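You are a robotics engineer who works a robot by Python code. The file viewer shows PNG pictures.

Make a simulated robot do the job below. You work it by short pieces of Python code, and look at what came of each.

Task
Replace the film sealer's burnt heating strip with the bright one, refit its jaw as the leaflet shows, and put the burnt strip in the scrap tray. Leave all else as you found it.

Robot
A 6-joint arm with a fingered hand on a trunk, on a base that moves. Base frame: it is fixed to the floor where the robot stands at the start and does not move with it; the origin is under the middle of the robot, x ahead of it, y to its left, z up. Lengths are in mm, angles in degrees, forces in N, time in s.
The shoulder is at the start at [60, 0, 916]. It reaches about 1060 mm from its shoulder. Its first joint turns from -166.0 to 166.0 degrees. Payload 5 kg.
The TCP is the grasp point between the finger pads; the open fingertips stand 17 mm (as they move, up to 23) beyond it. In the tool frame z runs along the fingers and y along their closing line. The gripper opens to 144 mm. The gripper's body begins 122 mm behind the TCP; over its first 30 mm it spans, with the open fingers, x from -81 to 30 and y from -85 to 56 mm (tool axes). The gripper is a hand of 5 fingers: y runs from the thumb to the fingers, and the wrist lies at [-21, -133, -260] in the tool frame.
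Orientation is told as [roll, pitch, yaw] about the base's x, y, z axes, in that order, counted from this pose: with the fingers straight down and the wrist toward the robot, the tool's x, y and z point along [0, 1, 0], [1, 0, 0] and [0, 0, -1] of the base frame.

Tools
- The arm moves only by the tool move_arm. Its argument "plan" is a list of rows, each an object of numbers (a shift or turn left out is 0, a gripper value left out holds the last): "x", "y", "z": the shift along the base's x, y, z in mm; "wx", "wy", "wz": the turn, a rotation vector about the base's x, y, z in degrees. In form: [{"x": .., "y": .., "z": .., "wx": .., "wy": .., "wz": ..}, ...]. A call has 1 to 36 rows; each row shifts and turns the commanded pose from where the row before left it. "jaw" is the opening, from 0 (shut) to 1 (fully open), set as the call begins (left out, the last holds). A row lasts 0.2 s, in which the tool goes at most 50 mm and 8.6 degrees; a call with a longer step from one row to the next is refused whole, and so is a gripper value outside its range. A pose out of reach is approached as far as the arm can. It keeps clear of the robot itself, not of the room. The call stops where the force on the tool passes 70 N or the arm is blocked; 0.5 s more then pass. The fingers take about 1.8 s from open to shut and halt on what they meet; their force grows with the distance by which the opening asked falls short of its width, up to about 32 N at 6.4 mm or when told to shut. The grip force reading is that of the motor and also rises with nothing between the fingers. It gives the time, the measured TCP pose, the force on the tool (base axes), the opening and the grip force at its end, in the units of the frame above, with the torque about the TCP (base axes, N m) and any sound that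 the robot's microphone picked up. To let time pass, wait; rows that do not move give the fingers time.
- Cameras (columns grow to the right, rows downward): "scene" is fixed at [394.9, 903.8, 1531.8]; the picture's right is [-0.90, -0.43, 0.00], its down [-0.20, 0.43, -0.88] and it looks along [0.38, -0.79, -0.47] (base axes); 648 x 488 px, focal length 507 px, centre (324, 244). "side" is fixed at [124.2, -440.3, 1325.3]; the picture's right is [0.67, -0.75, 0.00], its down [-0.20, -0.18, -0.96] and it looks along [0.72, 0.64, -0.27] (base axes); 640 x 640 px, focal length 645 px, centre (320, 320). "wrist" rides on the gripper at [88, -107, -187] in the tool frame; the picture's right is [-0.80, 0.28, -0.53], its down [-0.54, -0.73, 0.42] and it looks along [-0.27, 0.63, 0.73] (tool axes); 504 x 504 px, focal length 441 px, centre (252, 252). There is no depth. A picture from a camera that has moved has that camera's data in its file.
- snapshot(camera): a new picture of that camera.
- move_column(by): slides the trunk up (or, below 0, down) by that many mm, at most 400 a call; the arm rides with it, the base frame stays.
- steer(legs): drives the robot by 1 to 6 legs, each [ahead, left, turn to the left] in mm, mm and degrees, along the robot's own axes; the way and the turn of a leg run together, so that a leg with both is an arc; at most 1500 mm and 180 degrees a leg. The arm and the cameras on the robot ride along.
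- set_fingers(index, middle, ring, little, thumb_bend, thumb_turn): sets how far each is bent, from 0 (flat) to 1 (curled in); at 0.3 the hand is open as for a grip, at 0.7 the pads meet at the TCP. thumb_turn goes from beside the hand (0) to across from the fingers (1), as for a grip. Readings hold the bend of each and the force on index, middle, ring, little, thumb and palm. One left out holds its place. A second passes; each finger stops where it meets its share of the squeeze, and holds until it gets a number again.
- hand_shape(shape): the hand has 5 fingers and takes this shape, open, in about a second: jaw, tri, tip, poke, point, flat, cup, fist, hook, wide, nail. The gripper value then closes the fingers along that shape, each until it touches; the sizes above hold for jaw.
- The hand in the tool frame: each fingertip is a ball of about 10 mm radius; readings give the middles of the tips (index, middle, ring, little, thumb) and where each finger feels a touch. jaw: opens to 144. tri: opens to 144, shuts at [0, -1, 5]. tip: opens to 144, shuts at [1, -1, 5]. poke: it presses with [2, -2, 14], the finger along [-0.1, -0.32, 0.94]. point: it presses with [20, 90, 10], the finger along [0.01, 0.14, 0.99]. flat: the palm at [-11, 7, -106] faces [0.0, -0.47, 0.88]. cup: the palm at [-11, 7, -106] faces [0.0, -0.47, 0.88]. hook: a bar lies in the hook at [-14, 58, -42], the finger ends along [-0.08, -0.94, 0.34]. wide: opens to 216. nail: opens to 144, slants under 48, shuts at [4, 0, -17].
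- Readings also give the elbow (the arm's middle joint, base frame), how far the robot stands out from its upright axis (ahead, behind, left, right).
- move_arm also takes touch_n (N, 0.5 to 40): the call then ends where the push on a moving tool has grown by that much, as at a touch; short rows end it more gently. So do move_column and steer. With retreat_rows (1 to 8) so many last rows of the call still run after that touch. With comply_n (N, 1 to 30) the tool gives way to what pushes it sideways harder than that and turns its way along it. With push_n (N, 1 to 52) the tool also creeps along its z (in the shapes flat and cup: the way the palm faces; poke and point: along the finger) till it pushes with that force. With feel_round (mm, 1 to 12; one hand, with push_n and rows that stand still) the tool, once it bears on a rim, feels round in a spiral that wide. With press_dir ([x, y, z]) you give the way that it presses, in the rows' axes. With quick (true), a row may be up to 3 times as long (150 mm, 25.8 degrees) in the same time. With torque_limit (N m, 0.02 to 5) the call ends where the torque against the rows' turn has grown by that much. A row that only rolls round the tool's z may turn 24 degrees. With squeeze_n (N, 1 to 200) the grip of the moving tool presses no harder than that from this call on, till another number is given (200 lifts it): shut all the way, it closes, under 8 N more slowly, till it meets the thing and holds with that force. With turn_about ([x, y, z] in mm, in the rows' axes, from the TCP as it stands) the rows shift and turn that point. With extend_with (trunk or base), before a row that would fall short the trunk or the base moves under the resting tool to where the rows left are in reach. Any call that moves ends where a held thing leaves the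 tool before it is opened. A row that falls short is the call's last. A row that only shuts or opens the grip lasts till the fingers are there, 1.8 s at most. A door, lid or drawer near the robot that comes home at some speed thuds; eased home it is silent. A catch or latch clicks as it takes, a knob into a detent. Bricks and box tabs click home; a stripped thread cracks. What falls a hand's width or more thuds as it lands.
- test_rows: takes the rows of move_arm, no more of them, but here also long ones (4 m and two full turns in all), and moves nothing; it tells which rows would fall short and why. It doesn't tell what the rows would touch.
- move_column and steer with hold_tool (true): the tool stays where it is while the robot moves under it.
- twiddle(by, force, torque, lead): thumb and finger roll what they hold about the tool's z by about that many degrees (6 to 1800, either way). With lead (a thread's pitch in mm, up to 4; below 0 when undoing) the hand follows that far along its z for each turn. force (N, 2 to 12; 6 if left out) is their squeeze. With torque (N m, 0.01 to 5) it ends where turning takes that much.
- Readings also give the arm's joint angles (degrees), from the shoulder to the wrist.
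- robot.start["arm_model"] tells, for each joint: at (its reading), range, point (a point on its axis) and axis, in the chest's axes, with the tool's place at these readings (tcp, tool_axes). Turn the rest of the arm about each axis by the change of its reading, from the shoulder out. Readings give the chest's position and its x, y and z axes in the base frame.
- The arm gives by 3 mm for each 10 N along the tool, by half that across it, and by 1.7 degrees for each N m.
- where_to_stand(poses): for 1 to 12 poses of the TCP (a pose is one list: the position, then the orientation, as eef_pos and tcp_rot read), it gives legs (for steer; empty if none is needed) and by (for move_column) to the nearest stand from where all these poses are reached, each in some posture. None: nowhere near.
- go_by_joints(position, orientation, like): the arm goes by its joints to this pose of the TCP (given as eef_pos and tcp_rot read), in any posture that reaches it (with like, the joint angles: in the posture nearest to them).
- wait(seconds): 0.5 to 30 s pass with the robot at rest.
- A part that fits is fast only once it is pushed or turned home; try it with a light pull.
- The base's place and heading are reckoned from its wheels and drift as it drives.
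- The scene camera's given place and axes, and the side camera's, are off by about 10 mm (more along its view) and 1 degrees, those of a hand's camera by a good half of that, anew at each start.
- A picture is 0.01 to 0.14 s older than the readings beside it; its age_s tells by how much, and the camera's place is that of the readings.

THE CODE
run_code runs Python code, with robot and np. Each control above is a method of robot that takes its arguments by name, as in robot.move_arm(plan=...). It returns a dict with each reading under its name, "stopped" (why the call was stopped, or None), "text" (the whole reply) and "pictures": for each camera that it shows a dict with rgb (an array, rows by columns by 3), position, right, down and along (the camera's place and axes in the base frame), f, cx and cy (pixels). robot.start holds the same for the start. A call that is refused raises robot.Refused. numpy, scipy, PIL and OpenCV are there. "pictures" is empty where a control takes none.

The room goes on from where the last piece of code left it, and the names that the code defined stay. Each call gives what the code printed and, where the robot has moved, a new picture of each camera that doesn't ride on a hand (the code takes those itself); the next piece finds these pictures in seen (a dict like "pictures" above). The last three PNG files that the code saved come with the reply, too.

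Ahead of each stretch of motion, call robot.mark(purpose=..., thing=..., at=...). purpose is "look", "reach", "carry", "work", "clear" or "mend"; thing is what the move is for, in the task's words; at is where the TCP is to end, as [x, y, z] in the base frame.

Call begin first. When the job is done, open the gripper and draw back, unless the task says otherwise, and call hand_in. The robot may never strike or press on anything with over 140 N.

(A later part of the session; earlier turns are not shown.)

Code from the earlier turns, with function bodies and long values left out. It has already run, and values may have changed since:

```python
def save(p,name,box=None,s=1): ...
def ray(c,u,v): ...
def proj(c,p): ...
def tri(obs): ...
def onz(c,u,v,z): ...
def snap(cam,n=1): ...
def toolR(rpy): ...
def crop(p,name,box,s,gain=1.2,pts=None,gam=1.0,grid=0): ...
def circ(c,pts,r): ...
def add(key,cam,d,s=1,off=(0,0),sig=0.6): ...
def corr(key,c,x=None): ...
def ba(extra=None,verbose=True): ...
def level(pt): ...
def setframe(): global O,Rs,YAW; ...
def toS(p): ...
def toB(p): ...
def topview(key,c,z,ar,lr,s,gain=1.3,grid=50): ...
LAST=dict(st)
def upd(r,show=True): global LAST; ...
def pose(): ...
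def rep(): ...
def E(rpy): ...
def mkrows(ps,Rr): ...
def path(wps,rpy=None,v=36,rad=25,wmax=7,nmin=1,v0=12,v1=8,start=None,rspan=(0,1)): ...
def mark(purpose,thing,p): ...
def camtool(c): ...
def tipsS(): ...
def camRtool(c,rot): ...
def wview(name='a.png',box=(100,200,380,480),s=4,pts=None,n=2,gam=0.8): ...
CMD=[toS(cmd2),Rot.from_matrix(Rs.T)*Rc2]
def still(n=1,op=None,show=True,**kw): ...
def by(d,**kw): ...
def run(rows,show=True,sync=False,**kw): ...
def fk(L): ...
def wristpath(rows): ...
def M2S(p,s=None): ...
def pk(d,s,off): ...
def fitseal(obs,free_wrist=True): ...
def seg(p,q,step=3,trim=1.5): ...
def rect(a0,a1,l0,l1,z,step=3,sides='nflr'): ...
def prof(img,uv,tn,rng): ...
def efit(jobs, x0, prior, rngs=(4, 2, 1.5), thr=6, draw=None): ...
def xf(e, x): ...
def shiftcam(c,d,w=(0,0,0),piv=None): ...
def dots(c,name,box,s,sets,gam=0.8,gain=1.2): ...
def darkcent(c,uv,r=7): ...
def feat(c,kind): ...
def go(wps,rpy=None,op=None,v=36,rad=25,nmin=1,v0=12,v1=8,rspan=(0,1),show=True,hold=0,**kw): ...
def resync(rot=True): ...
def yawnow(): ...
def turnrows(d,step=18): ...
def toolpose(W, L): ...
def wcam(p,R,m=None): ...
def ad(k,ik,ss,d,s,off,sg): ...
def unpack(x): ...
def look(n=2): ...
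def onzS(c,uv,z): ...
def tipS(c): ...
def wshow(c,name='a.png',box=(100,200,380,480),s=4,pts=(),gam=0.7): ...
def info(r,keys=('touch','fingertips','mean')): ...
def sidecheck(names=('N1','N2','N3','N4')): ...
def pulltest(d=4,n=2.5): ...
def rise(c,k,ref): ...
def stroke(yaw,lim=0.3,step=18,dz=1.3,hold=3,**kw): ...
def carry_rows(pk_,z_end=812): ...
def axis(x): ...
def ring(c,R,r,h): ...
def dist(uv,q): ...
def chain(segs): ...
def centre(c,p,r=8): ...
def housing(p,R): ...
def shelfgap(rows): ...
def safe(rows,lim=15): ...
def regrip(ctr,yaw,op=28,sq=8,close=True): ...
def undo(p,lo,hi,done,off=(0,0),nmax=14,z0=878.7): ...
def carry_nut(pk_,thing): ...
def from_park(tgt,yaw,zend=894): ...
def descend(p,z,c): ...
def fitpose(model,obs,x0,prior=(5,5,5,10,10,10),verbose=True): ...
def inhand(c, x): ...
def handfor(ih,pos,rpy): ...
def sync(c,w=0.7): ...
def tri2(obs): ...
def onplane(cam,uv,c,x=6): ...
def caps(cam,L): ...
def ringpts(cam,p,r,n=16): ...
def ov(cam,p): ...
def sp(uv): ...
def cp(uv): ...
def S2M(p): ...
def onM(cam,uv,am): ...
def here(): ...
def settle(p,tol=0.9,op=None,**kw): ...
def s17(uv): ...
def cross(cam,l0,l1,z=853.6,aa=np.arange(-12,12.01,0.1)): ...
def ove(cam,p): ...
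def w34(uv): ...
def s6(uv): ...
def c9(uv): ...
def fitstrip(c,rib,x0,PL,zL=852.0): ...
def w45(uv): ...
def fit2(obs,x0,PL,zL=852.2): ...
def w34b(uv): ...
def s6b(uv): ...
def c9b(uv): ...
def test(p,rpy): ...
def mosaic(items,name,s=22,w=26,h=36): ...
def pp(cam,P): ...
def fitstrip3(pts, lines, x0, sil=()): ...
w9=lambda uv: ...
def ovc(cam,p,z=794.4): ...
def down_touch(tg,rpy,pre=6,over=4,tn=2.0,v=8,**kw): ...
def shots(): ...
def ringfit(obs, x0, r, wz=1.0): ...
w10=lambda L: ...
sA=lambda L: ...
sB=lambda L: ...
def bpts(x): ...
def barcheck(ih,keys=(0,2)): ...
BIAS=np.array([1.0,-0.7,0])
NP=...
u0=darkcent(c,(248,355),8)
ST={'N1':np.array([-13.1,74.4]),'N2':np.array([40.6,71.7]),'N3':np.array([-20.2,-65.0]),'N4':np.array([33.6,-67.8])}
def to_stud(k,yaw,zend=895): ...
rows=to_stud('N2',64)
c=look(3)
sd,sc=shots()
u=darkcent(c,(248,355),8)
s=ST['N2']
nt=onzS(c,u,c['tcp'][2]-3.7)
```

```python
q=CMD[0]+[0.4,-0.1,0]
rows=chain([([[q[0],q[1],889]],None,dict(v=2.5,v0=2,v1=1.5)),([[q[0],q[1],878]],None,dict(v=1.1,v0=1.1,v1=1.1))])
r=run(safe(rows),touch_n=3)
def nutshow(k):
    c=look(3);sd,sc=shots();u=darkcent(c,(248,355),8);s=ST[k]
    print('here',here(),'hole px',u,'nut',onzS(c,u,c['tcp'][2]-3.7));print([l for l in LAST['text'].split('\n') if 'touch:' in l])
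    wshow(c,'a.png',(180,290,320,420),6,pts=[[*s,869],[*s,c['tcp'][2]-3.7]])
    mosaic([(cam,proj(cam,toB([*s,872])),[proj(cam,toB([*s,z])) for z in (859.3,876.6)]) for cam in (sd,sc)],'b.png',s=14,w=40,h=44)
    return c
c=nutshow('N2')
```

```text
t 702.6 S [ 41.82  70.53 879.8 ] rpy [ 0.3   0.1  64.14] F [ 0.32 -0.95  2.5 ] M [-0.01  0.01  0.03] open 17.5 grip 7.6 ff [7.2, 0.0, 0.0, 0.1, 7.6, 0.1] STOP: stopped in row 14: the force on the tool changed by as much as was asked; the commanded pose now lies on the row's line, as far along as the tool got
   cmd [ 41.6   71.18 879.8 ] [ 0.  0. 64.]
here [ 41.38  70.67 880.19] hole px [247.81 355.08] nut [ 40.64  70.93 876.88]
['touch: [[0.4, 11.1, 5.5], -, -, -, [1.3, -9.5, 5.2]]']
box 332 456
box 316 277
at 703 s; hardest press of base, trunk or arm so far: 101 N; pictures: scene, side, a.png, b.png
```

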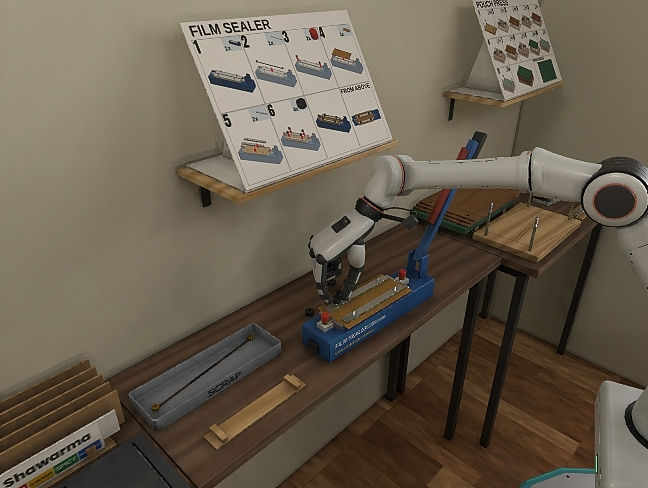

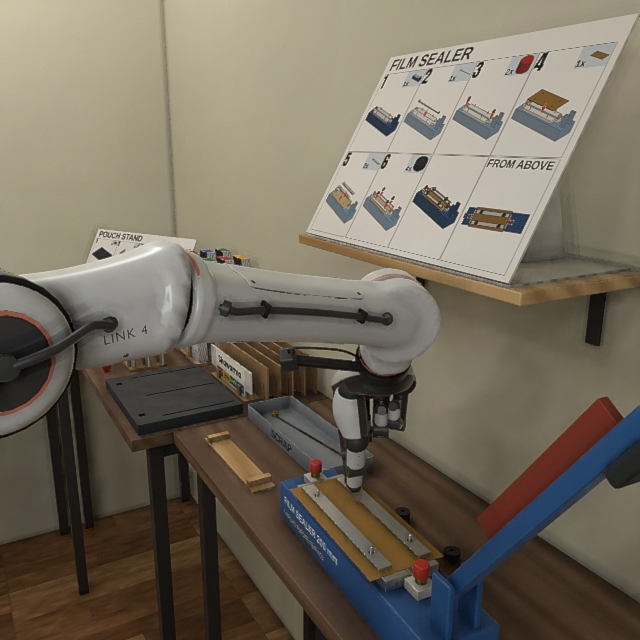

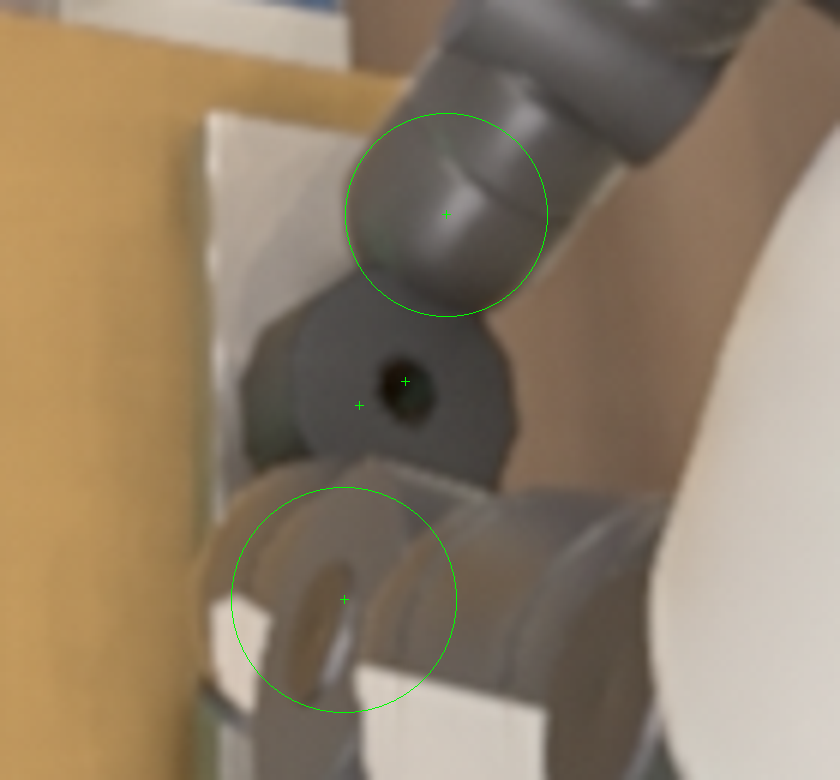

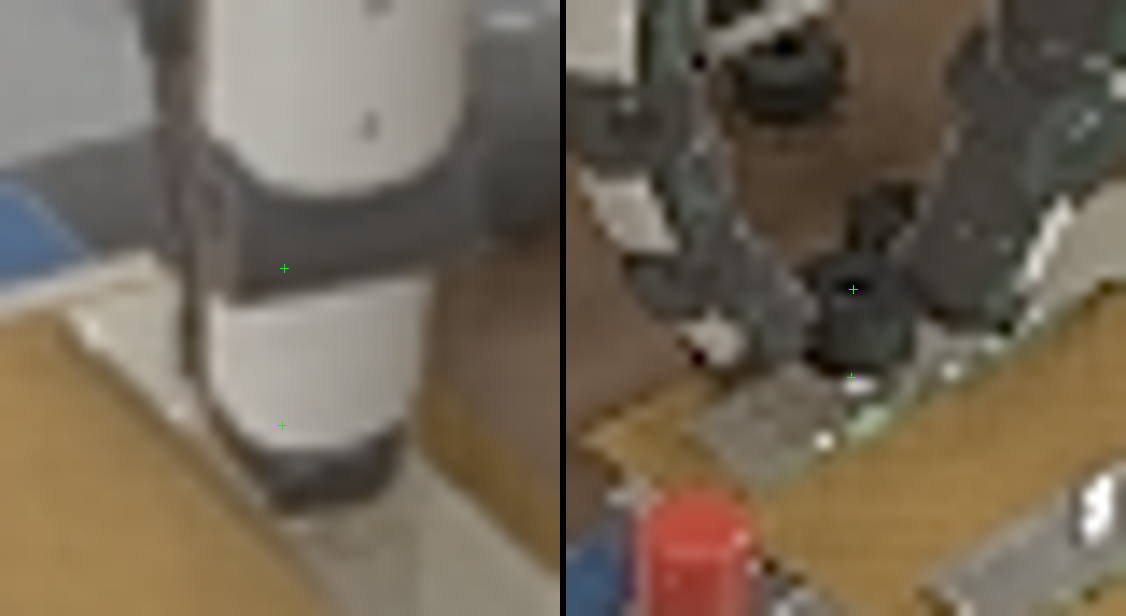

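```python
mark('work','thumb nut',[*ST['N2'],878.7])
r,F=stroke(-76,lim=0.15,step=17,dz=-0.5,hold=2)
print(r['text'])
c=nutshow('N2')
```

```text
stroke: t 705.4 p [ 42.23  71.83 881.1 ] yaw -75.8 F [-1.37 -1.67  1.63] Mz 0.05 open 17.4 [8.2, 6.4] None
t: 705.4
eef_pos: [762.5, 53.2, 881.1]
tcp_rot: [0.1, -0.1, -94.6]
wrist_force: [-0.7, -1.6, 2.0]
mean force: [-1.84, -1.14, 1.63]
moment: [-0.03, 0.01, 0.05]
opening: 17.4
finger_force: 8.0
shape: tip
bend: [0.64, 1.0, 1.0, 1.0, 0.66, 1.0]
finger forces: [8.2, 0.1, 0.0, 0.0, 6.4, 0.1]
fingertips: [[1.2, 17.9, 5.4], [-11.8, -2.7, -83.3], [-36.4, -5.8, -93.4], [-52.0, -7.3, -100.0], [-1.0, -17.9, 4.1]]
touch: [[0.2, 11.9, 4.6], -, -, -, [1.0, -9.2, 4.3]]
joint angles: [-15.2, 52.6, 0.0, 36.6, -81.4, 128.3, 59.8]
elbow: [355.3, 79.9, 1097.4]
joints allow a turn about the tool's z of: [0.0, -180.0]
trunk travel left (down, up): [-323.0, 267.0]
robot x, y, heading: [1.4, -0.8, 0.2]
stands out: [877.0, 319.0, 319.0, 319.0]
chest position: [1.1, 0.8, 913.1]
chest axes: [[1.0, 0.0, -0.0017], [0.0, 1.0, -0.0007], [0.0017, 0.0007, 1.0]]
hardest press of base, trunk or arm so far: 101 N
stops so far: 2
here [ 41.63  72.38 881.2 ] hole px [248.78 353.76] nut [ 41.29  72.06 877.6 ]
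['touch: [[0.2, 11.9, 4.6], -, -, -, [1.0, -9.2, 4.3]]']
box 332 456
box 316 277
at 705 s; hardest press of base, trunk or arm so far: 101 N; pictures: scene, side, a.png, b.png
```

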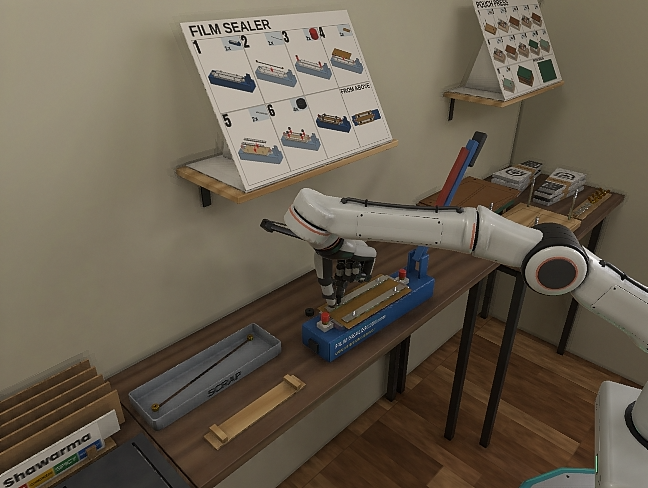

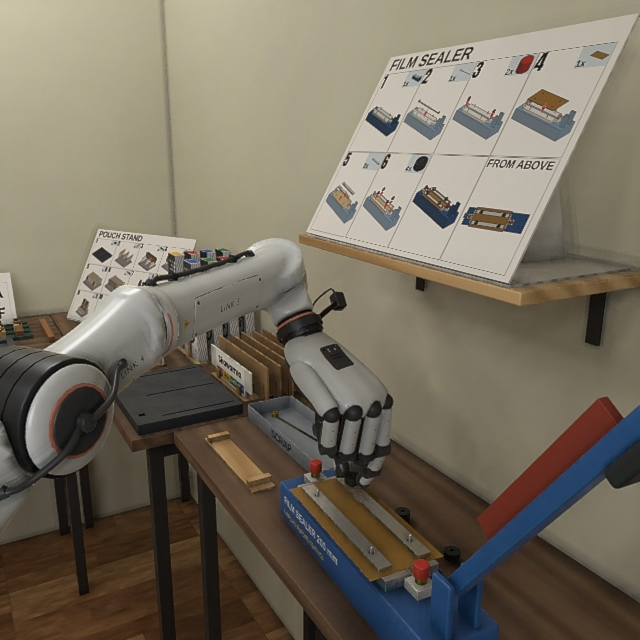

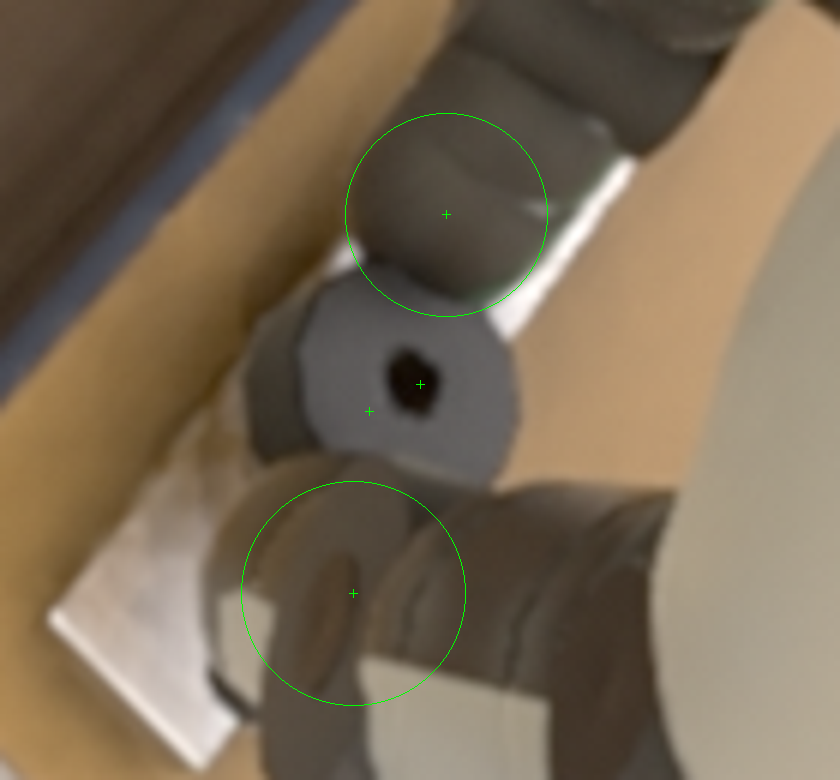

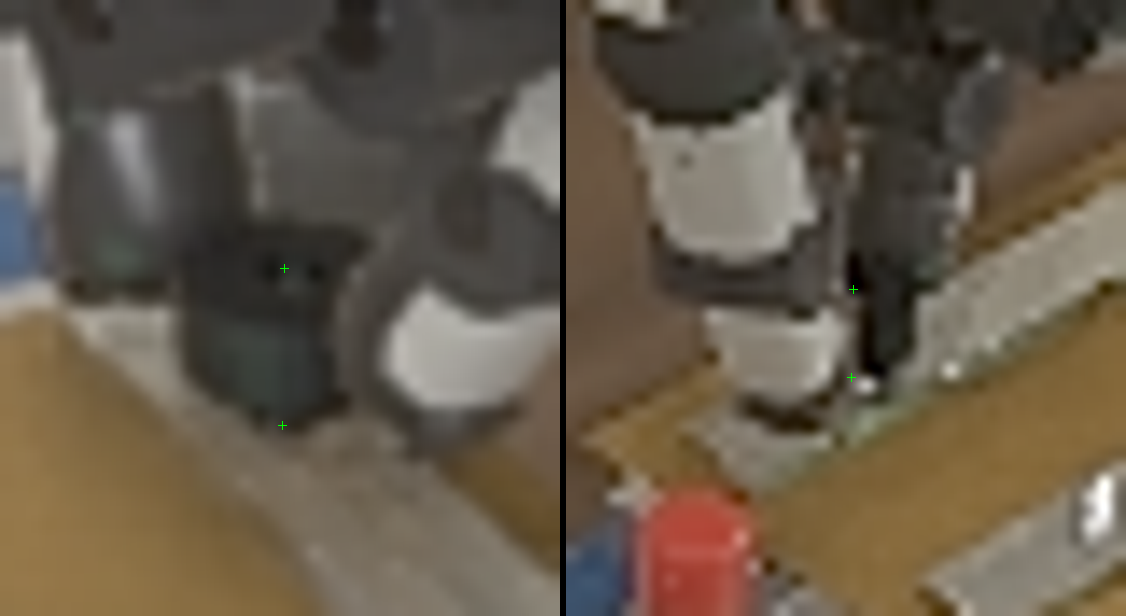

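```python
def sstroke(k,st,hi,lo,dz=-0.3,lim=0.12,step=18,hold=0,z0=878.8):
    top=876.65-0.7*st['done']/360;p=np.r_[ST[k],max(top,873.65)]
    c=regrip(np.array([p[0]+st['off'][0],p[1]+st['off'][1],max(z0,p[2]+3.3)+st['off'][2]]),hi)
    t,e=centre(c,p);err=t[:2]-p[:2];zt=max(z0,p[2]+3.3)
    print('centre err',err.round(1),'e',e[:2].round(1),'z',c['tcp'][2].round(1),'want',round(zt,1),'done',st['done'])
    if np.abs(err).max()<4: st['off'][:2]-=0.35*err
    st['off'][2]-=0.35*(c['tcp'][2]-zt)
    r,F=stroke(lo,dz=dz,step=step,hold=hold,lim=lim)
    st['done']+=hi-pose()[1].as_euler('xyz',degrees=True)[2];st['c']=c
    return r,F
S2=dict(done=140,off=np.array([0.2,0.0,0.0]))
r,F=sstroke('N2',S2,64,-76,dz=2.0,hold=3)
```

```text
centre err [-1.5  1.6] e [ 0.5 -0.9] z 880.3 want 879.7 done 140
  stroke: t 712.6 p [ 41.5   71.48 882.  ] yaw -76.0 F [ 2.65 -2.86 -4.37] Mz 0.04 open 17.3 [8.0, 4.6] None
at 713 s; hardest press of base, trunk or arm so far: 101 N; pictures: scene, side
```

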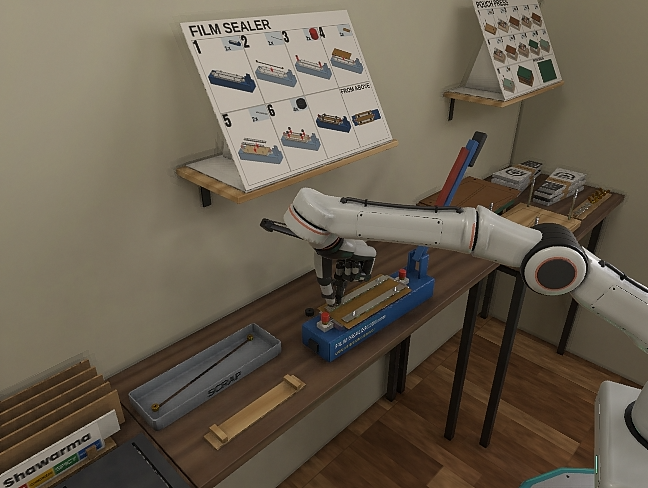

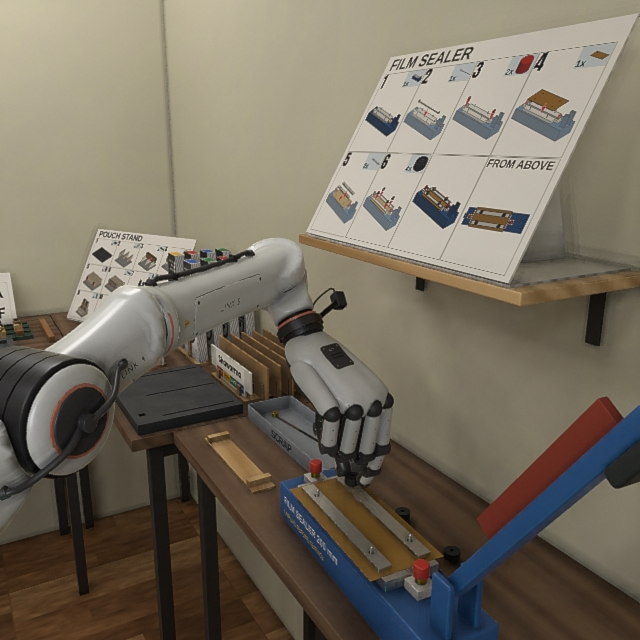

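```python
for i in range(7):
    r,F=sstroke('N2',S2,64,-76)
    if r['stopped'] or max(r['finger forces'])<1 or np.hypot(*F[:2])>9: break
print(S2['done'],S2['off'])
c=nutshow('N2')
```

```text
centre err [-1.1  0.7] e [0.5 0.2] z 879.5 want 879.4 done 279.9648853627259
  stroke: t 719.9 p [ 41.77  69.77 879.4 ] yaw -75.9 F [ 1.73 -3.21  0.5 ] Mz 0.0 open 19.1 [8.2, 5.1] None
centre err [-1.1  0.4] e [ 0.  -0.4] z 879.7 want 879.1 done 419.8297707254518
  stroke: t 727.9 p [ 40.96  72.14 879.2 ] yaw -75.8 F [ 1.62 -0.72  0.1 ] Mz 0.05 open 17.3 [7.3, 7.0] None
centre err [0.1 0.5] e [ 0.8 -0.7] z 879.8 want 878.9 done 559.5946560881777
  stroke: t 735.4 p [ 41.66  71.32 879.9 ] yaw -75.8 F [-0.14 -2.37  0.6 ] Mz 0.01 open 15.6 [8.8, 6.5] None
centre err [-0.3 -0.7] e [ 0.1 -0.4] z 878.9 want 878.8 done 699.3595414509035
  stroke: t 743.5 p [ 41.    70.78 878.9 ] yaw -76.1 F [-2.01 -1.85 -0.3 ] Mz 0.02 open 15.1 [8.6, 7.0] None
centre err [-0.3  0.6] e [ 1.6 -0.5] z 879.6 want 878.8 done 839.4244268136295
  stroke: t 752.0 p [ 41.7   70.59 878.9 ] yaw -75.9 F [0.94 0.96 0.9 ] Mz 0.04 open 16.4 [7.2, 7.4] None
centre err [0.8 0.2] e [ 0.4 -0.9] z 878.9 want 878.8 done 979.2893121763553
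  stroke: t 760.8 p [ 41.48  69.67 878.4 ] yaw -75.8 F [-1.34 -2.89  0.  ] Mz 0.06 open 16.7 [8.6, 6.1] None
centre err [-0.8 -0.3] e [ 1.4 -0.7] z 879.4 want 878.8 done 1119.054197539081
  stroke: t 769.3 p [ 42.11  70.94 879.  ] yaw -75.6 F [ 0.32 -0.95  0.2 ] Mz 0.03 open 15.6 [7.0, 6.4] None
1258.619082901807 [ 1.7  -1.09 -1.32]
here [ 41.77  71.3  879.16] hole px [246.84 355.83] nut [ 41.93  72.45 875.62]
['touch: [[1.0, 11.9, 6.0], -, -, -, [0.1, -10.6, 5.9]]']
box 332 456
box 316 277
at 769 s; hardest press of base, trunk or arm so far: 101 N; pictures: scene, side, a.png, b.png
```

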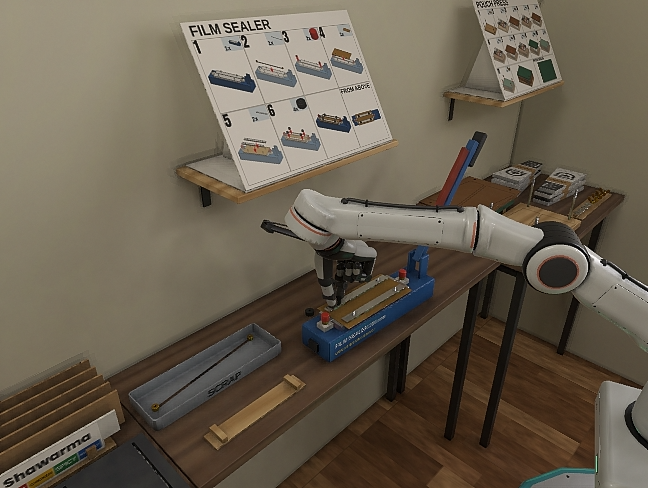

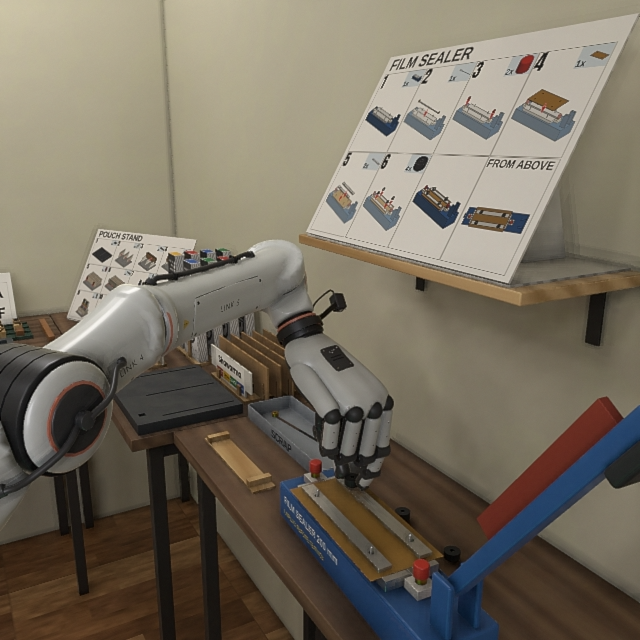

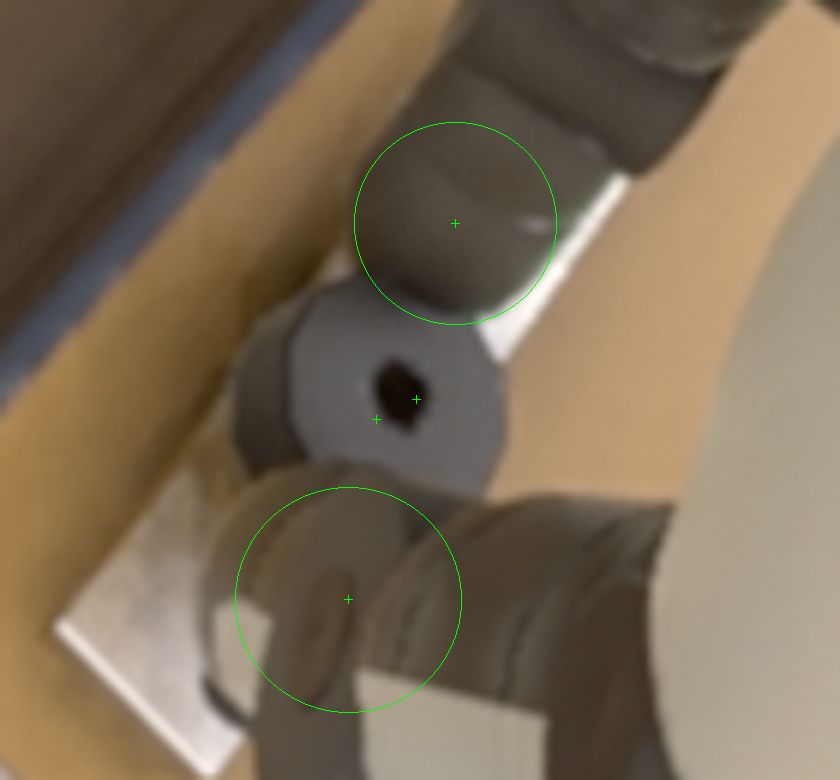

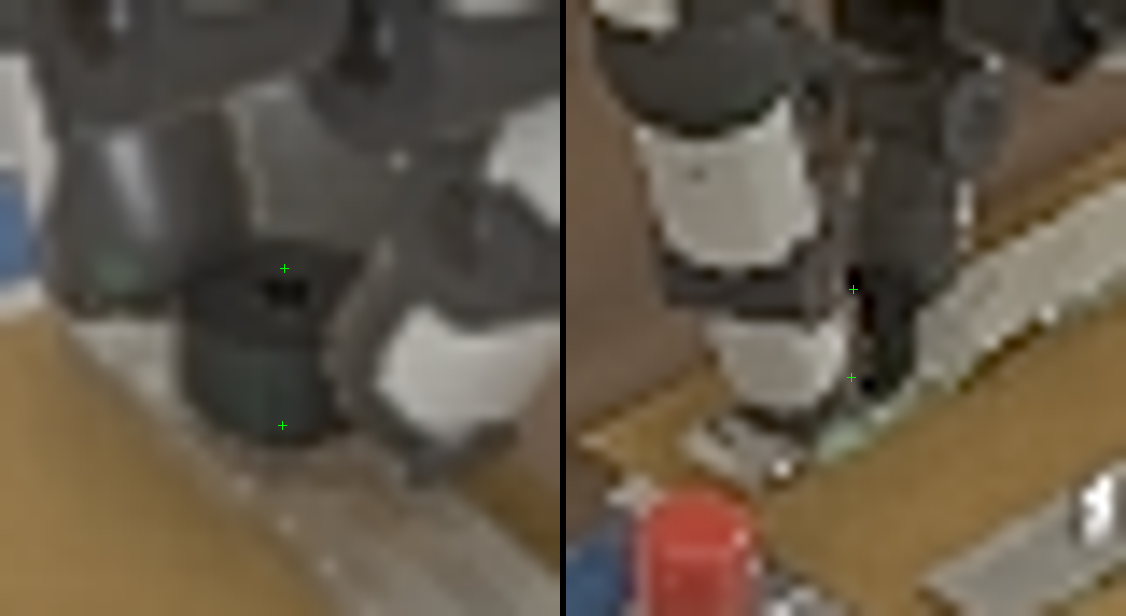

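```python
for i in range(3):
    r,F=sstroke('N2',S2,64,-76,dz=-0.1,lim=0.1,step=13,hold=0)
    if r['stopped'] or max(r['finger forces'])<1 or np.hypot(*F[:2])>9: break
print(S2['done'],S2['off'],r['moment'],CMD[1].as_euler('xyz',degrees=True));print(r['text'][-400:])
c=nutshow('N2')
```

```text
centre err [0.8 1. ] e [ 1.1 -0.5] z 878.8 want 878.8 done 1258.619082901807
  stroke: t 778.3 p [ 42.76  71.8  879.1 ] yaw -76.0 F [-0.34 -1.8   0.9 ] Mz 0.03 open 17.3 [7.4, 5.3] None
centre err [0.1 0.4] e [ 1.1 -1.1] z 879.0 want 878.8 done 1398.5839682645328
  stroke: t 786.9 p [ 43.56  71.02 878.7 ] yaw -75.2 F [-0.5  -1.02 -0.3 ] Mz 0.13 open 14.1 [10.0, 8.2] stopped in row 12: the torque grew by the amount asked; the commanded pose is now the measured one
1537.7488536272588 [ 1.37 -1.58 -1.39] [0.04, -0.02, 0.13] [  0.1   -0.1  -75.16]
runk travel left (down, up): [-323.0, 267.0]
robot x, y, heading: [1.4, -0.8, 0.2]
stands out: [877.0, 319.0, 319.0, 319.0]
chest position: [1.1, 0.7, 913.0]
chest axes: [[1.0, 0.0, -0.0016], [0.0, 1.0, -0.0007], [0.0016, 0.0007, 1.0]]
hardest press of base, trunk or arm so far: 101 N
stops so far: 2
stopped in row 12: the torque grew by the amount asked; the commanded pose is now the measured one
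here [ 43.28  71.76 878.42] hole px [249.   358.02] nut [ 41.92  73.36 874.44]
['touch: [[-0.1, 10.5, 5.5], -, -, -, [-0.5, -12.1, 6.4]]']
box 332 456
box 316 277
at 787 s; hardest press of base, trunk or arm so far: 101 N; pictures: scene, side, a.png, b.png
```

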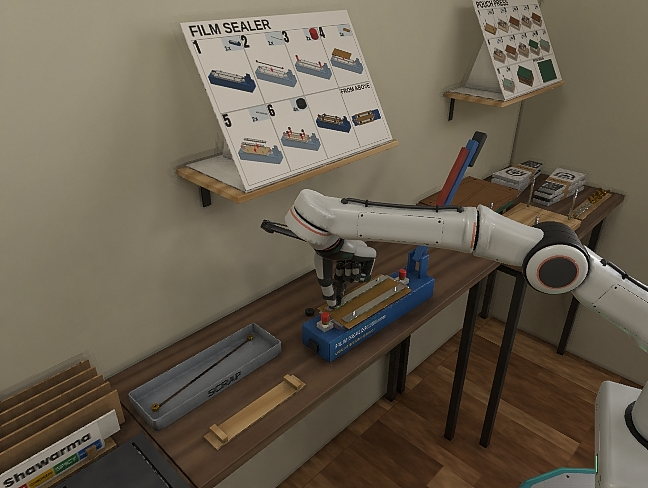

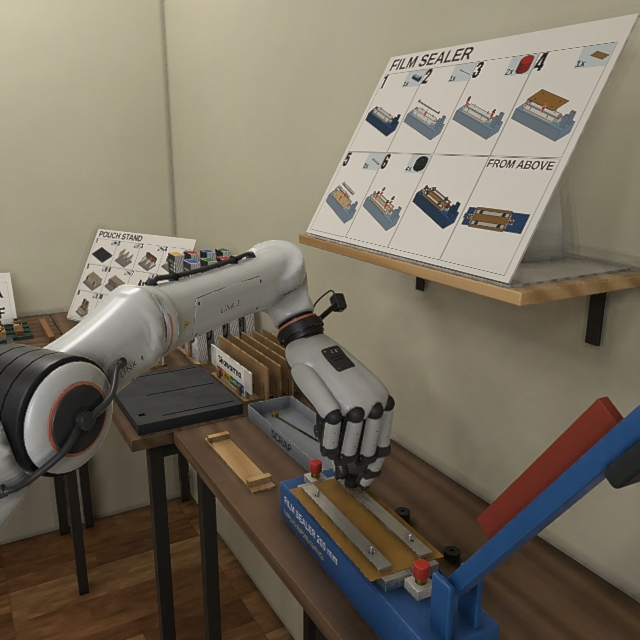

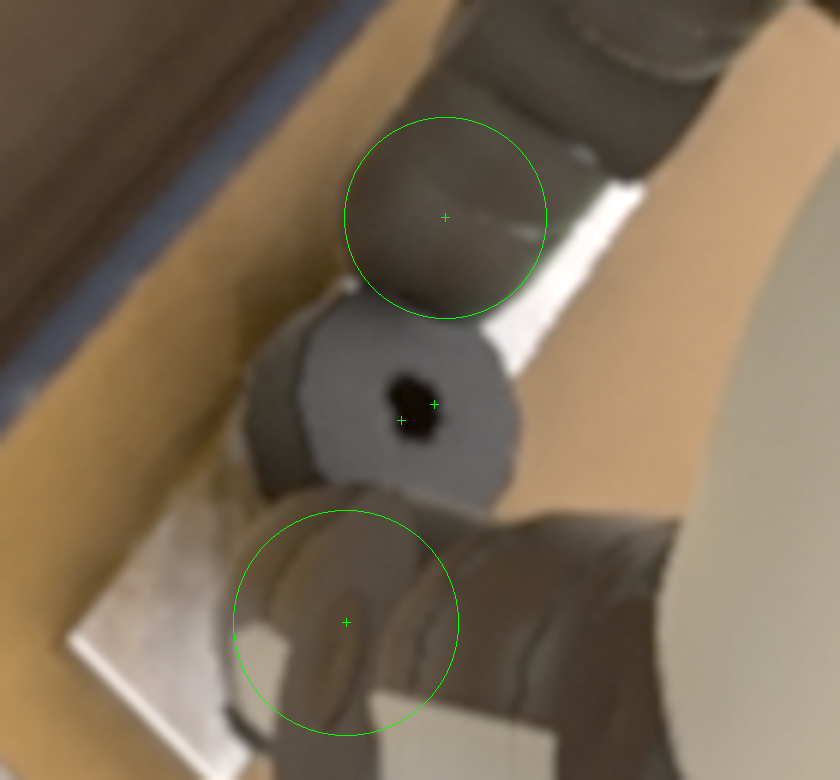

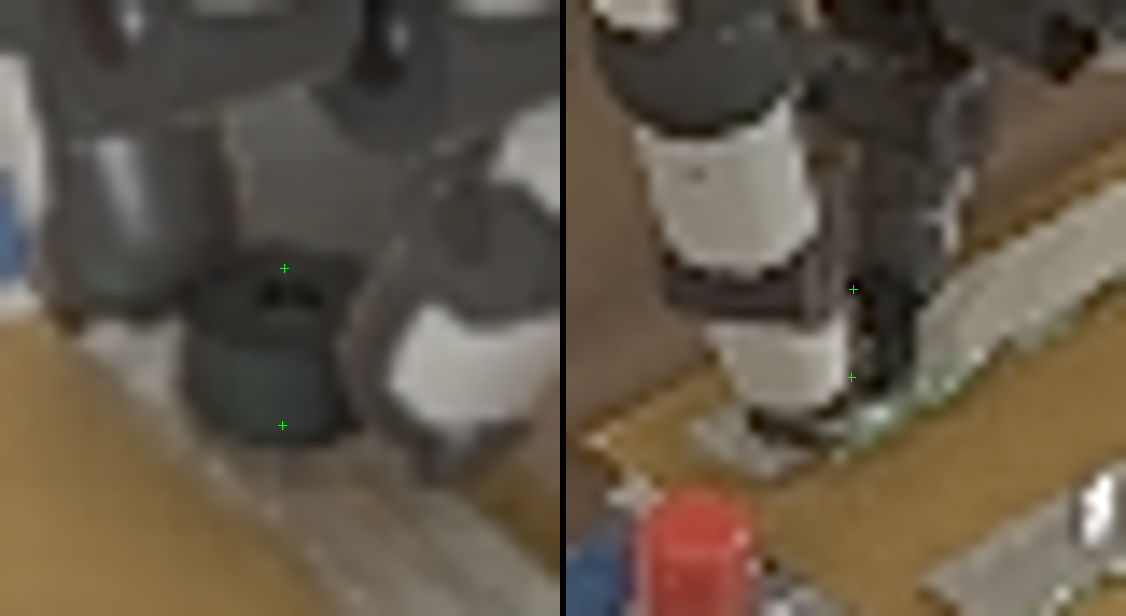

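```python
S2['off']=np.array([0.5,-0.5,-0.8])
p=np.r_[ST['N2'],873.65]
c=regrip(np.array([p[0]+0.5,p[1]-0.5,878.4]),-30)
print(centre(c,p))
c0=look(3)
r=run(safe([dict(wz=-4.)]+[dict(wz=-5.)]*7),torque_limit=0.11)
c=look(3)
crop(c0,'a.png',(200,310,300,400),8,gam=0.6);crop(c,'b.png',(200,310,300,400),8,gam=0.6)
```

```text
(array([ 40.06,  71.67, 877.98]), array([ 0.83, -0.03,  0.  ]))
t 792.7 S [ 41.51  69.9  878.8 ] rpy [  0.3    0.   -69.06] F [2.94 0.37 0.5 ] M [ 0.03 -0.03  0.16] open 18.0 grip 8.0 ff [8.5, 0.0, 0.1, 0.1, 7.2, 0.0] STOP: None
   cmd [ 41.1  71.2 878.4] [  0.   0. -69.]
at 793 s; hardest press of base, trunk or arm so far: 101 N; pictures: scene, side, a.png, b.png
```

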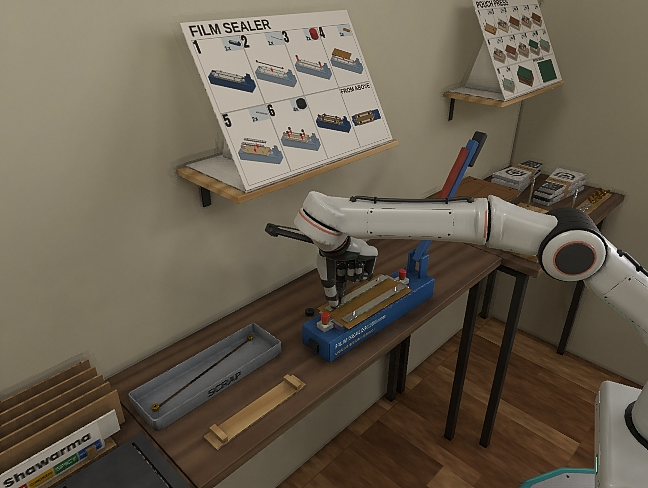

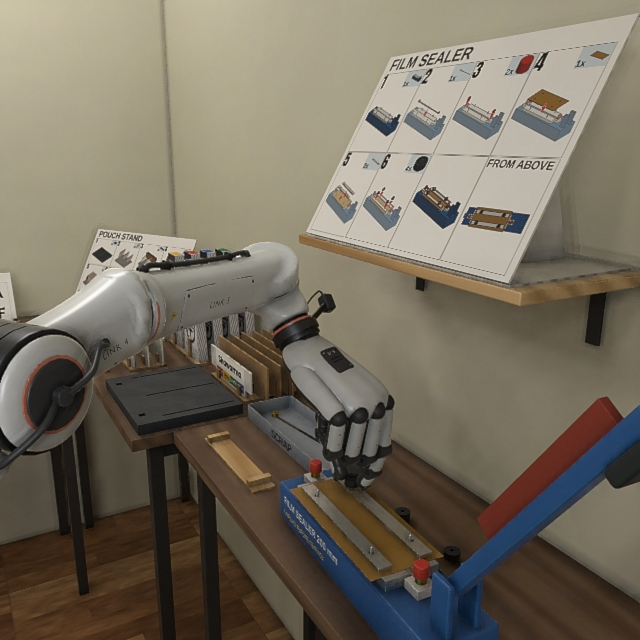

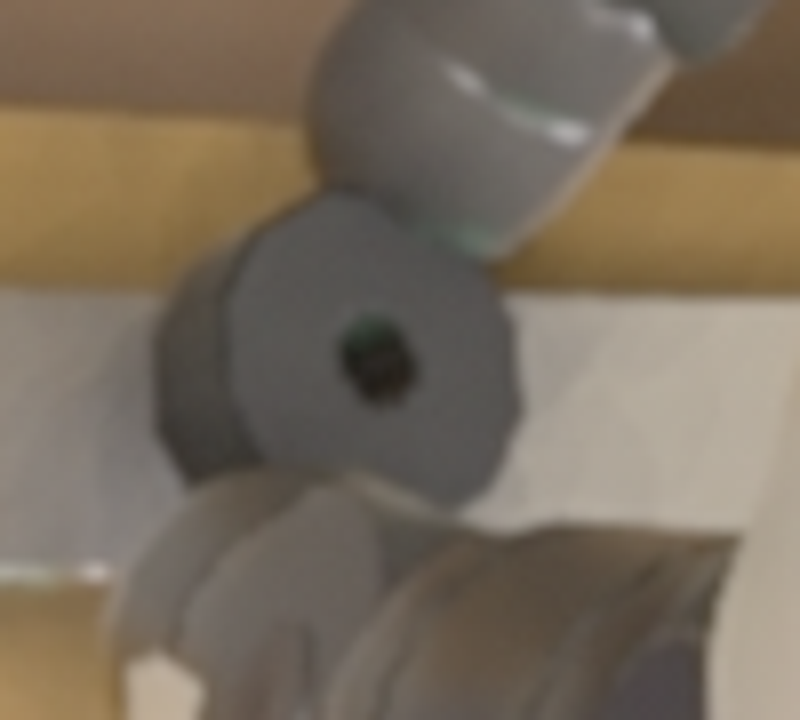

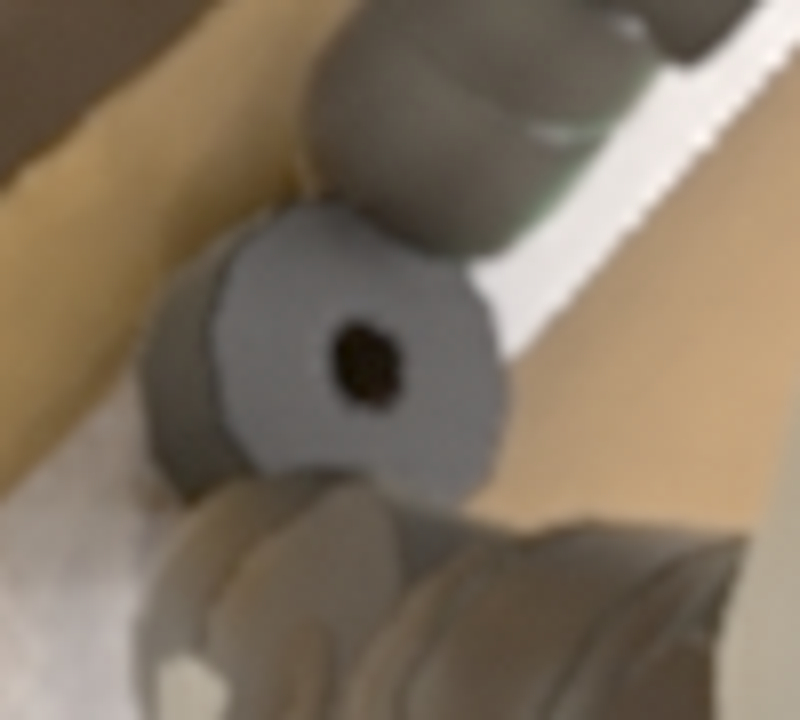

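```python
def to_park(k,lift=899):
    p=CMD[0].copy();t=NP[k]+BIAS*0.7
    mid=[max(62,p[0]+25),p[1]+0.5*(t[1]-p[1]),lift+1]
    wps=[[122,t[1]+0.12*(p[1]-t[1]),lift-2]]+([[135,t[1],846],[t[0],t[1],823]] if t[0]>140 else [[t[0],t[1],858]])+[[t[0],t[1],815]]
    y=yawnow()
    return [dict(x=0)]*2+chain([([[p[0],p[1],lift],mid],[0,0,0.25*y],dict(v0=8,v1=40,wmax=8.3,rad=7,rspan=(0.12,1))),(wps,[0,0,0],dict(v0=24,v1=6,v=28,rad=18,wmax=8.3,rspan=(0,0.3)))])
rows=to_park('N4');print(len(rows),shelfgap(rows).round(0))
def fetch(k):
    rows=to_park(k);p=NP[k];mark('reach','thumb nut',[p[0],p[1],799])
    r=run(safe(rows),jaw=32/144)
    c=look(3);t,e=centre(c,p);print(here(),'nut at',p+e,'tcp-nut',t-p)
    wshow(c,'a.png',(100,220,380,480),3.5,pts=[p]);return c,p+e
c,pn=fetch('N4')
```

```text
20 [44. 44. 44. 43. 49. 56. 64. 71. 76. 78. 75. 65. 46. 30. 35. 38. 28. 24. 28. 34.]
t 798.6 S [183.98 -66.2  815.5 ] rpy [ 0.2   0.3  -0.46] F [-0.09 -0.03  0.4 ] M [ 0.01 -0.03  0.01] open 31.8 grip 0.1 ff [0.1, 0.0, 0.0, 0.1, 0.1, 0.0] STOP: None
   cmd [184.3  -65.99 815.  ] [0. 0. 0.]
[183.77 -65.86 815.04] nut at [182.2  -65.13 794.7 ] tcp-nut [ 1.36 -0.39 19.87]
at 799 s; hardest press of base, trunk or arm so far: 101 N; pictures: scene, side, a.png
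```

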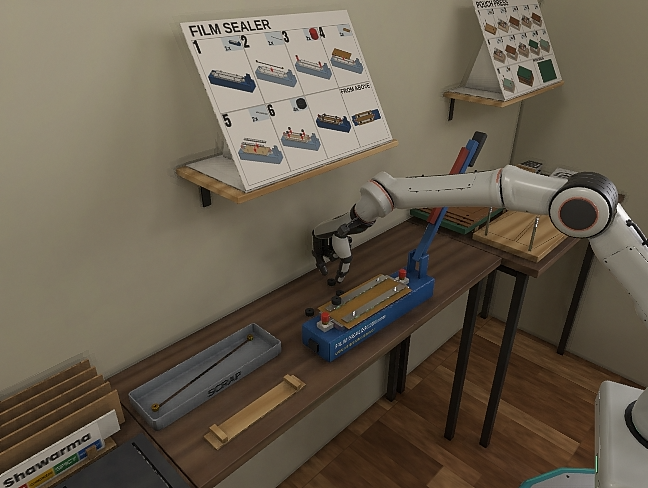

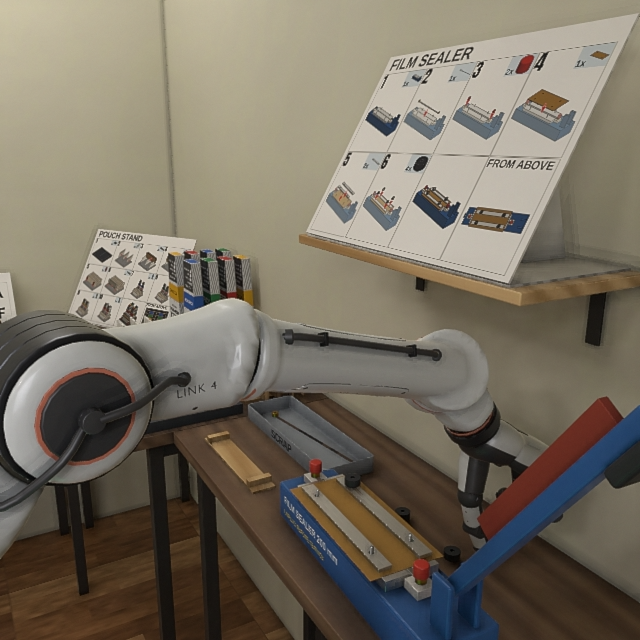

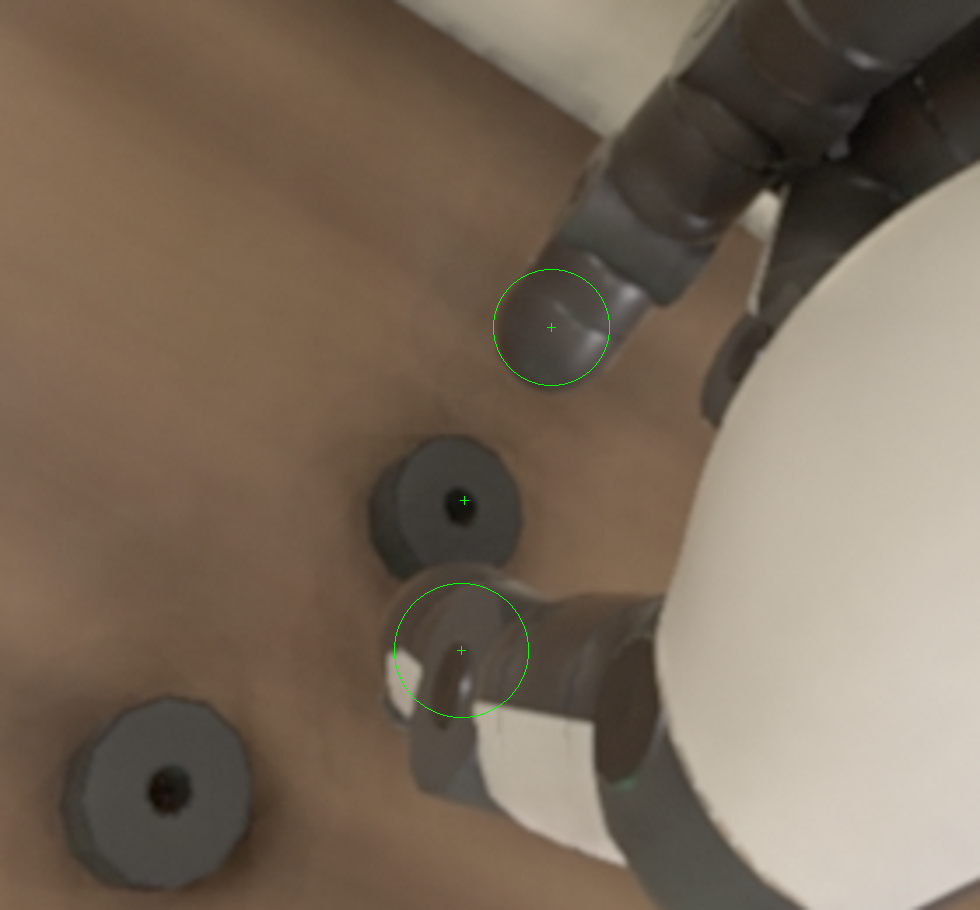

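```python
print('N3 parked',onzS(c,darkcent(c,np.array([100+169/3.5,220+790/3.5]),9),794.7))
def sink(c,pn):
    d=pn[:2]-0.5*(c['tcp']+pose()[0])[:2]
    q=CMD[0][:2]+d*0.85
    r=go([[q[0],q[1],808],[q[0],q[1],798.9]],v=5,v0=4,v1=2,rad=2,touch_n=2)
    c=look(2);t,e=centre(c,pn);print(here(),'tcp-nut',t-pn)
    wshow(c,'a.png',(100,220,380,480),3.5,pts=[pn]);return c,t-pn
c,d=sink(c,pn)
```

```text
N3 parked [129.27 -40.18 794.7 ]
t 799.9 S [181.82 -65.77 800.9 ] rpy [ 0.1   0.2  -0.36] F [ 0.64 -0.63  0.1 ] M [-0.02  0.02  0.  ] open 31.8 grip 0.0 ff [0.1, 0.0, 0.0, 0.1, 0.0, 0.1] STOP: None
   cmd [182.97 -65.37 798.9 ] [0. 0. 0.]
[181.77 -65.54 800.64] tcp-nut [-0.82 -0.44  5.68]
at 800 s; hardest press of base, trunk or arm so far: 101 N; pictures: scene, side, a.png
```

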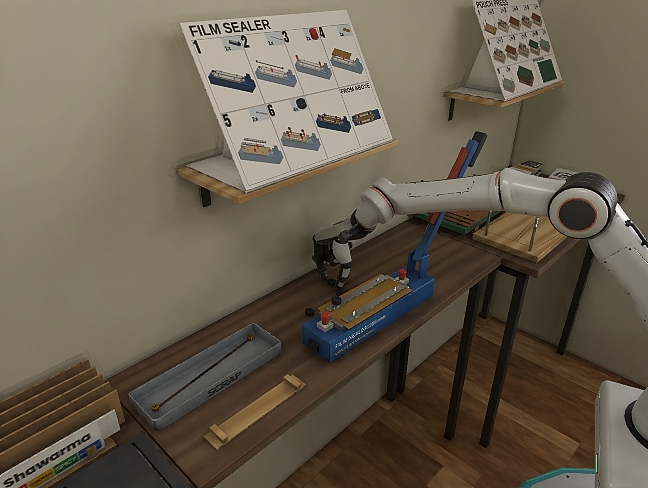

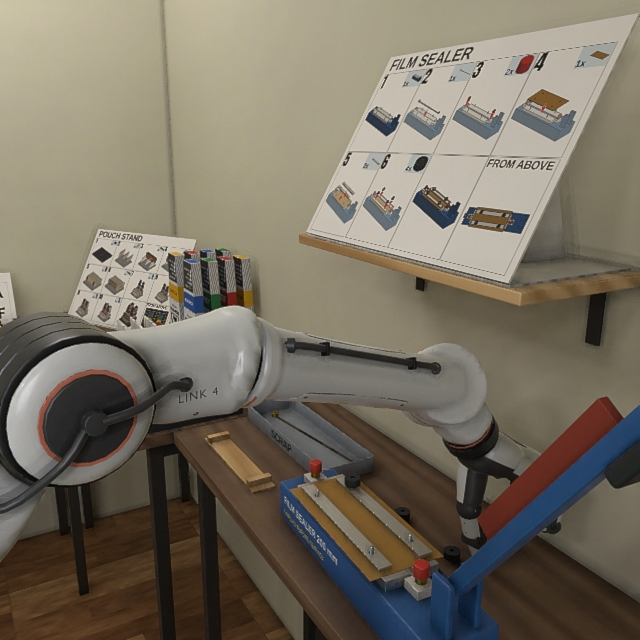

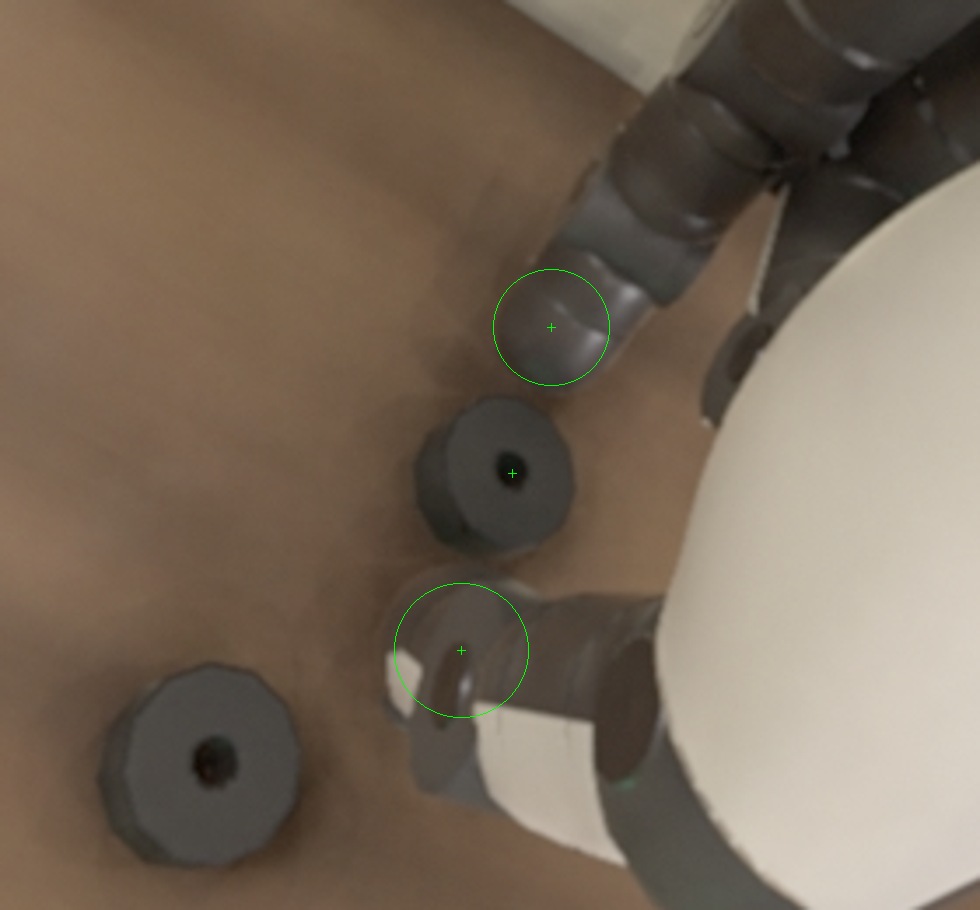

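```python
r=run(mkrows([CMD[0],CMD[0]+[0.3,0.1,-0.9],CMD[0]+[0.4,0.2,-1.6]],[CMD[1]]*3),touch_n=2)
c=look(1);t,e=centre(c,pn);d=t-pn;print(d)
def nip(c,pn):
    r=still(1,op=0,squeeze_n=6)
    c=look(2);u0=darkcent(c,(248,355),8);zt=0.5*(c['tcp'][2]+pose()[0][2])-794.7
    print('hole px',u0,c['tcp'],onzS(c,u0,794.7),'top below tcp',zt);print([l for l in LAST['text'].split('\n') if 'touch:' in l])
    wshow(c,'a.png',(180,280,320,430),6);return zt
if np.abs(d[:2]).max()<1.6 and d[2]<5.0: ZT=nip(c,pn)
```

```text
t 800.7 S [182.04 -65.48 797.9 ] rpy [ 0.2   0.4  -0.46] F [ 1.17 -0.34  0.7 ] M [-0.02 -0.02 -0.02] open 31.8 grip 0.0 ff [0.1, 0.0, 0.0, 0.0, 0.1, 0.0] STOP: None
   cmd [183.37 -65.17 797.3 ] [0. 0. 0.]
[-0.2  -0.15  3.44]
t 802.2 S [182.14 -65.77 797.7 ] rpy [ 0.2   0.4  -0.46] F [0.09 0.35 0.4 ] M [ 0.04  0.01 -0.01] open 19.4 grip 6.0 ff [4.9, 0.1, 0.0, 0.0, 4.9, 0.0] STOP: None
   cmd [183.37 -65.17 797.3 ] [0. 0. 0.]
hole px [245.63 358.55] [182.08 -64.99 797.94] [179.53 -63.92 794.7 ] top below tcp 3.119642655231928
['touch: [[1.5, 9.0, 6.0], -, -, -, [0.8, -13.2, 3.6]]']
at 802 s; hardest press of base, trunk or arm so far: 101 N; pictures: scene, side, a.png
```

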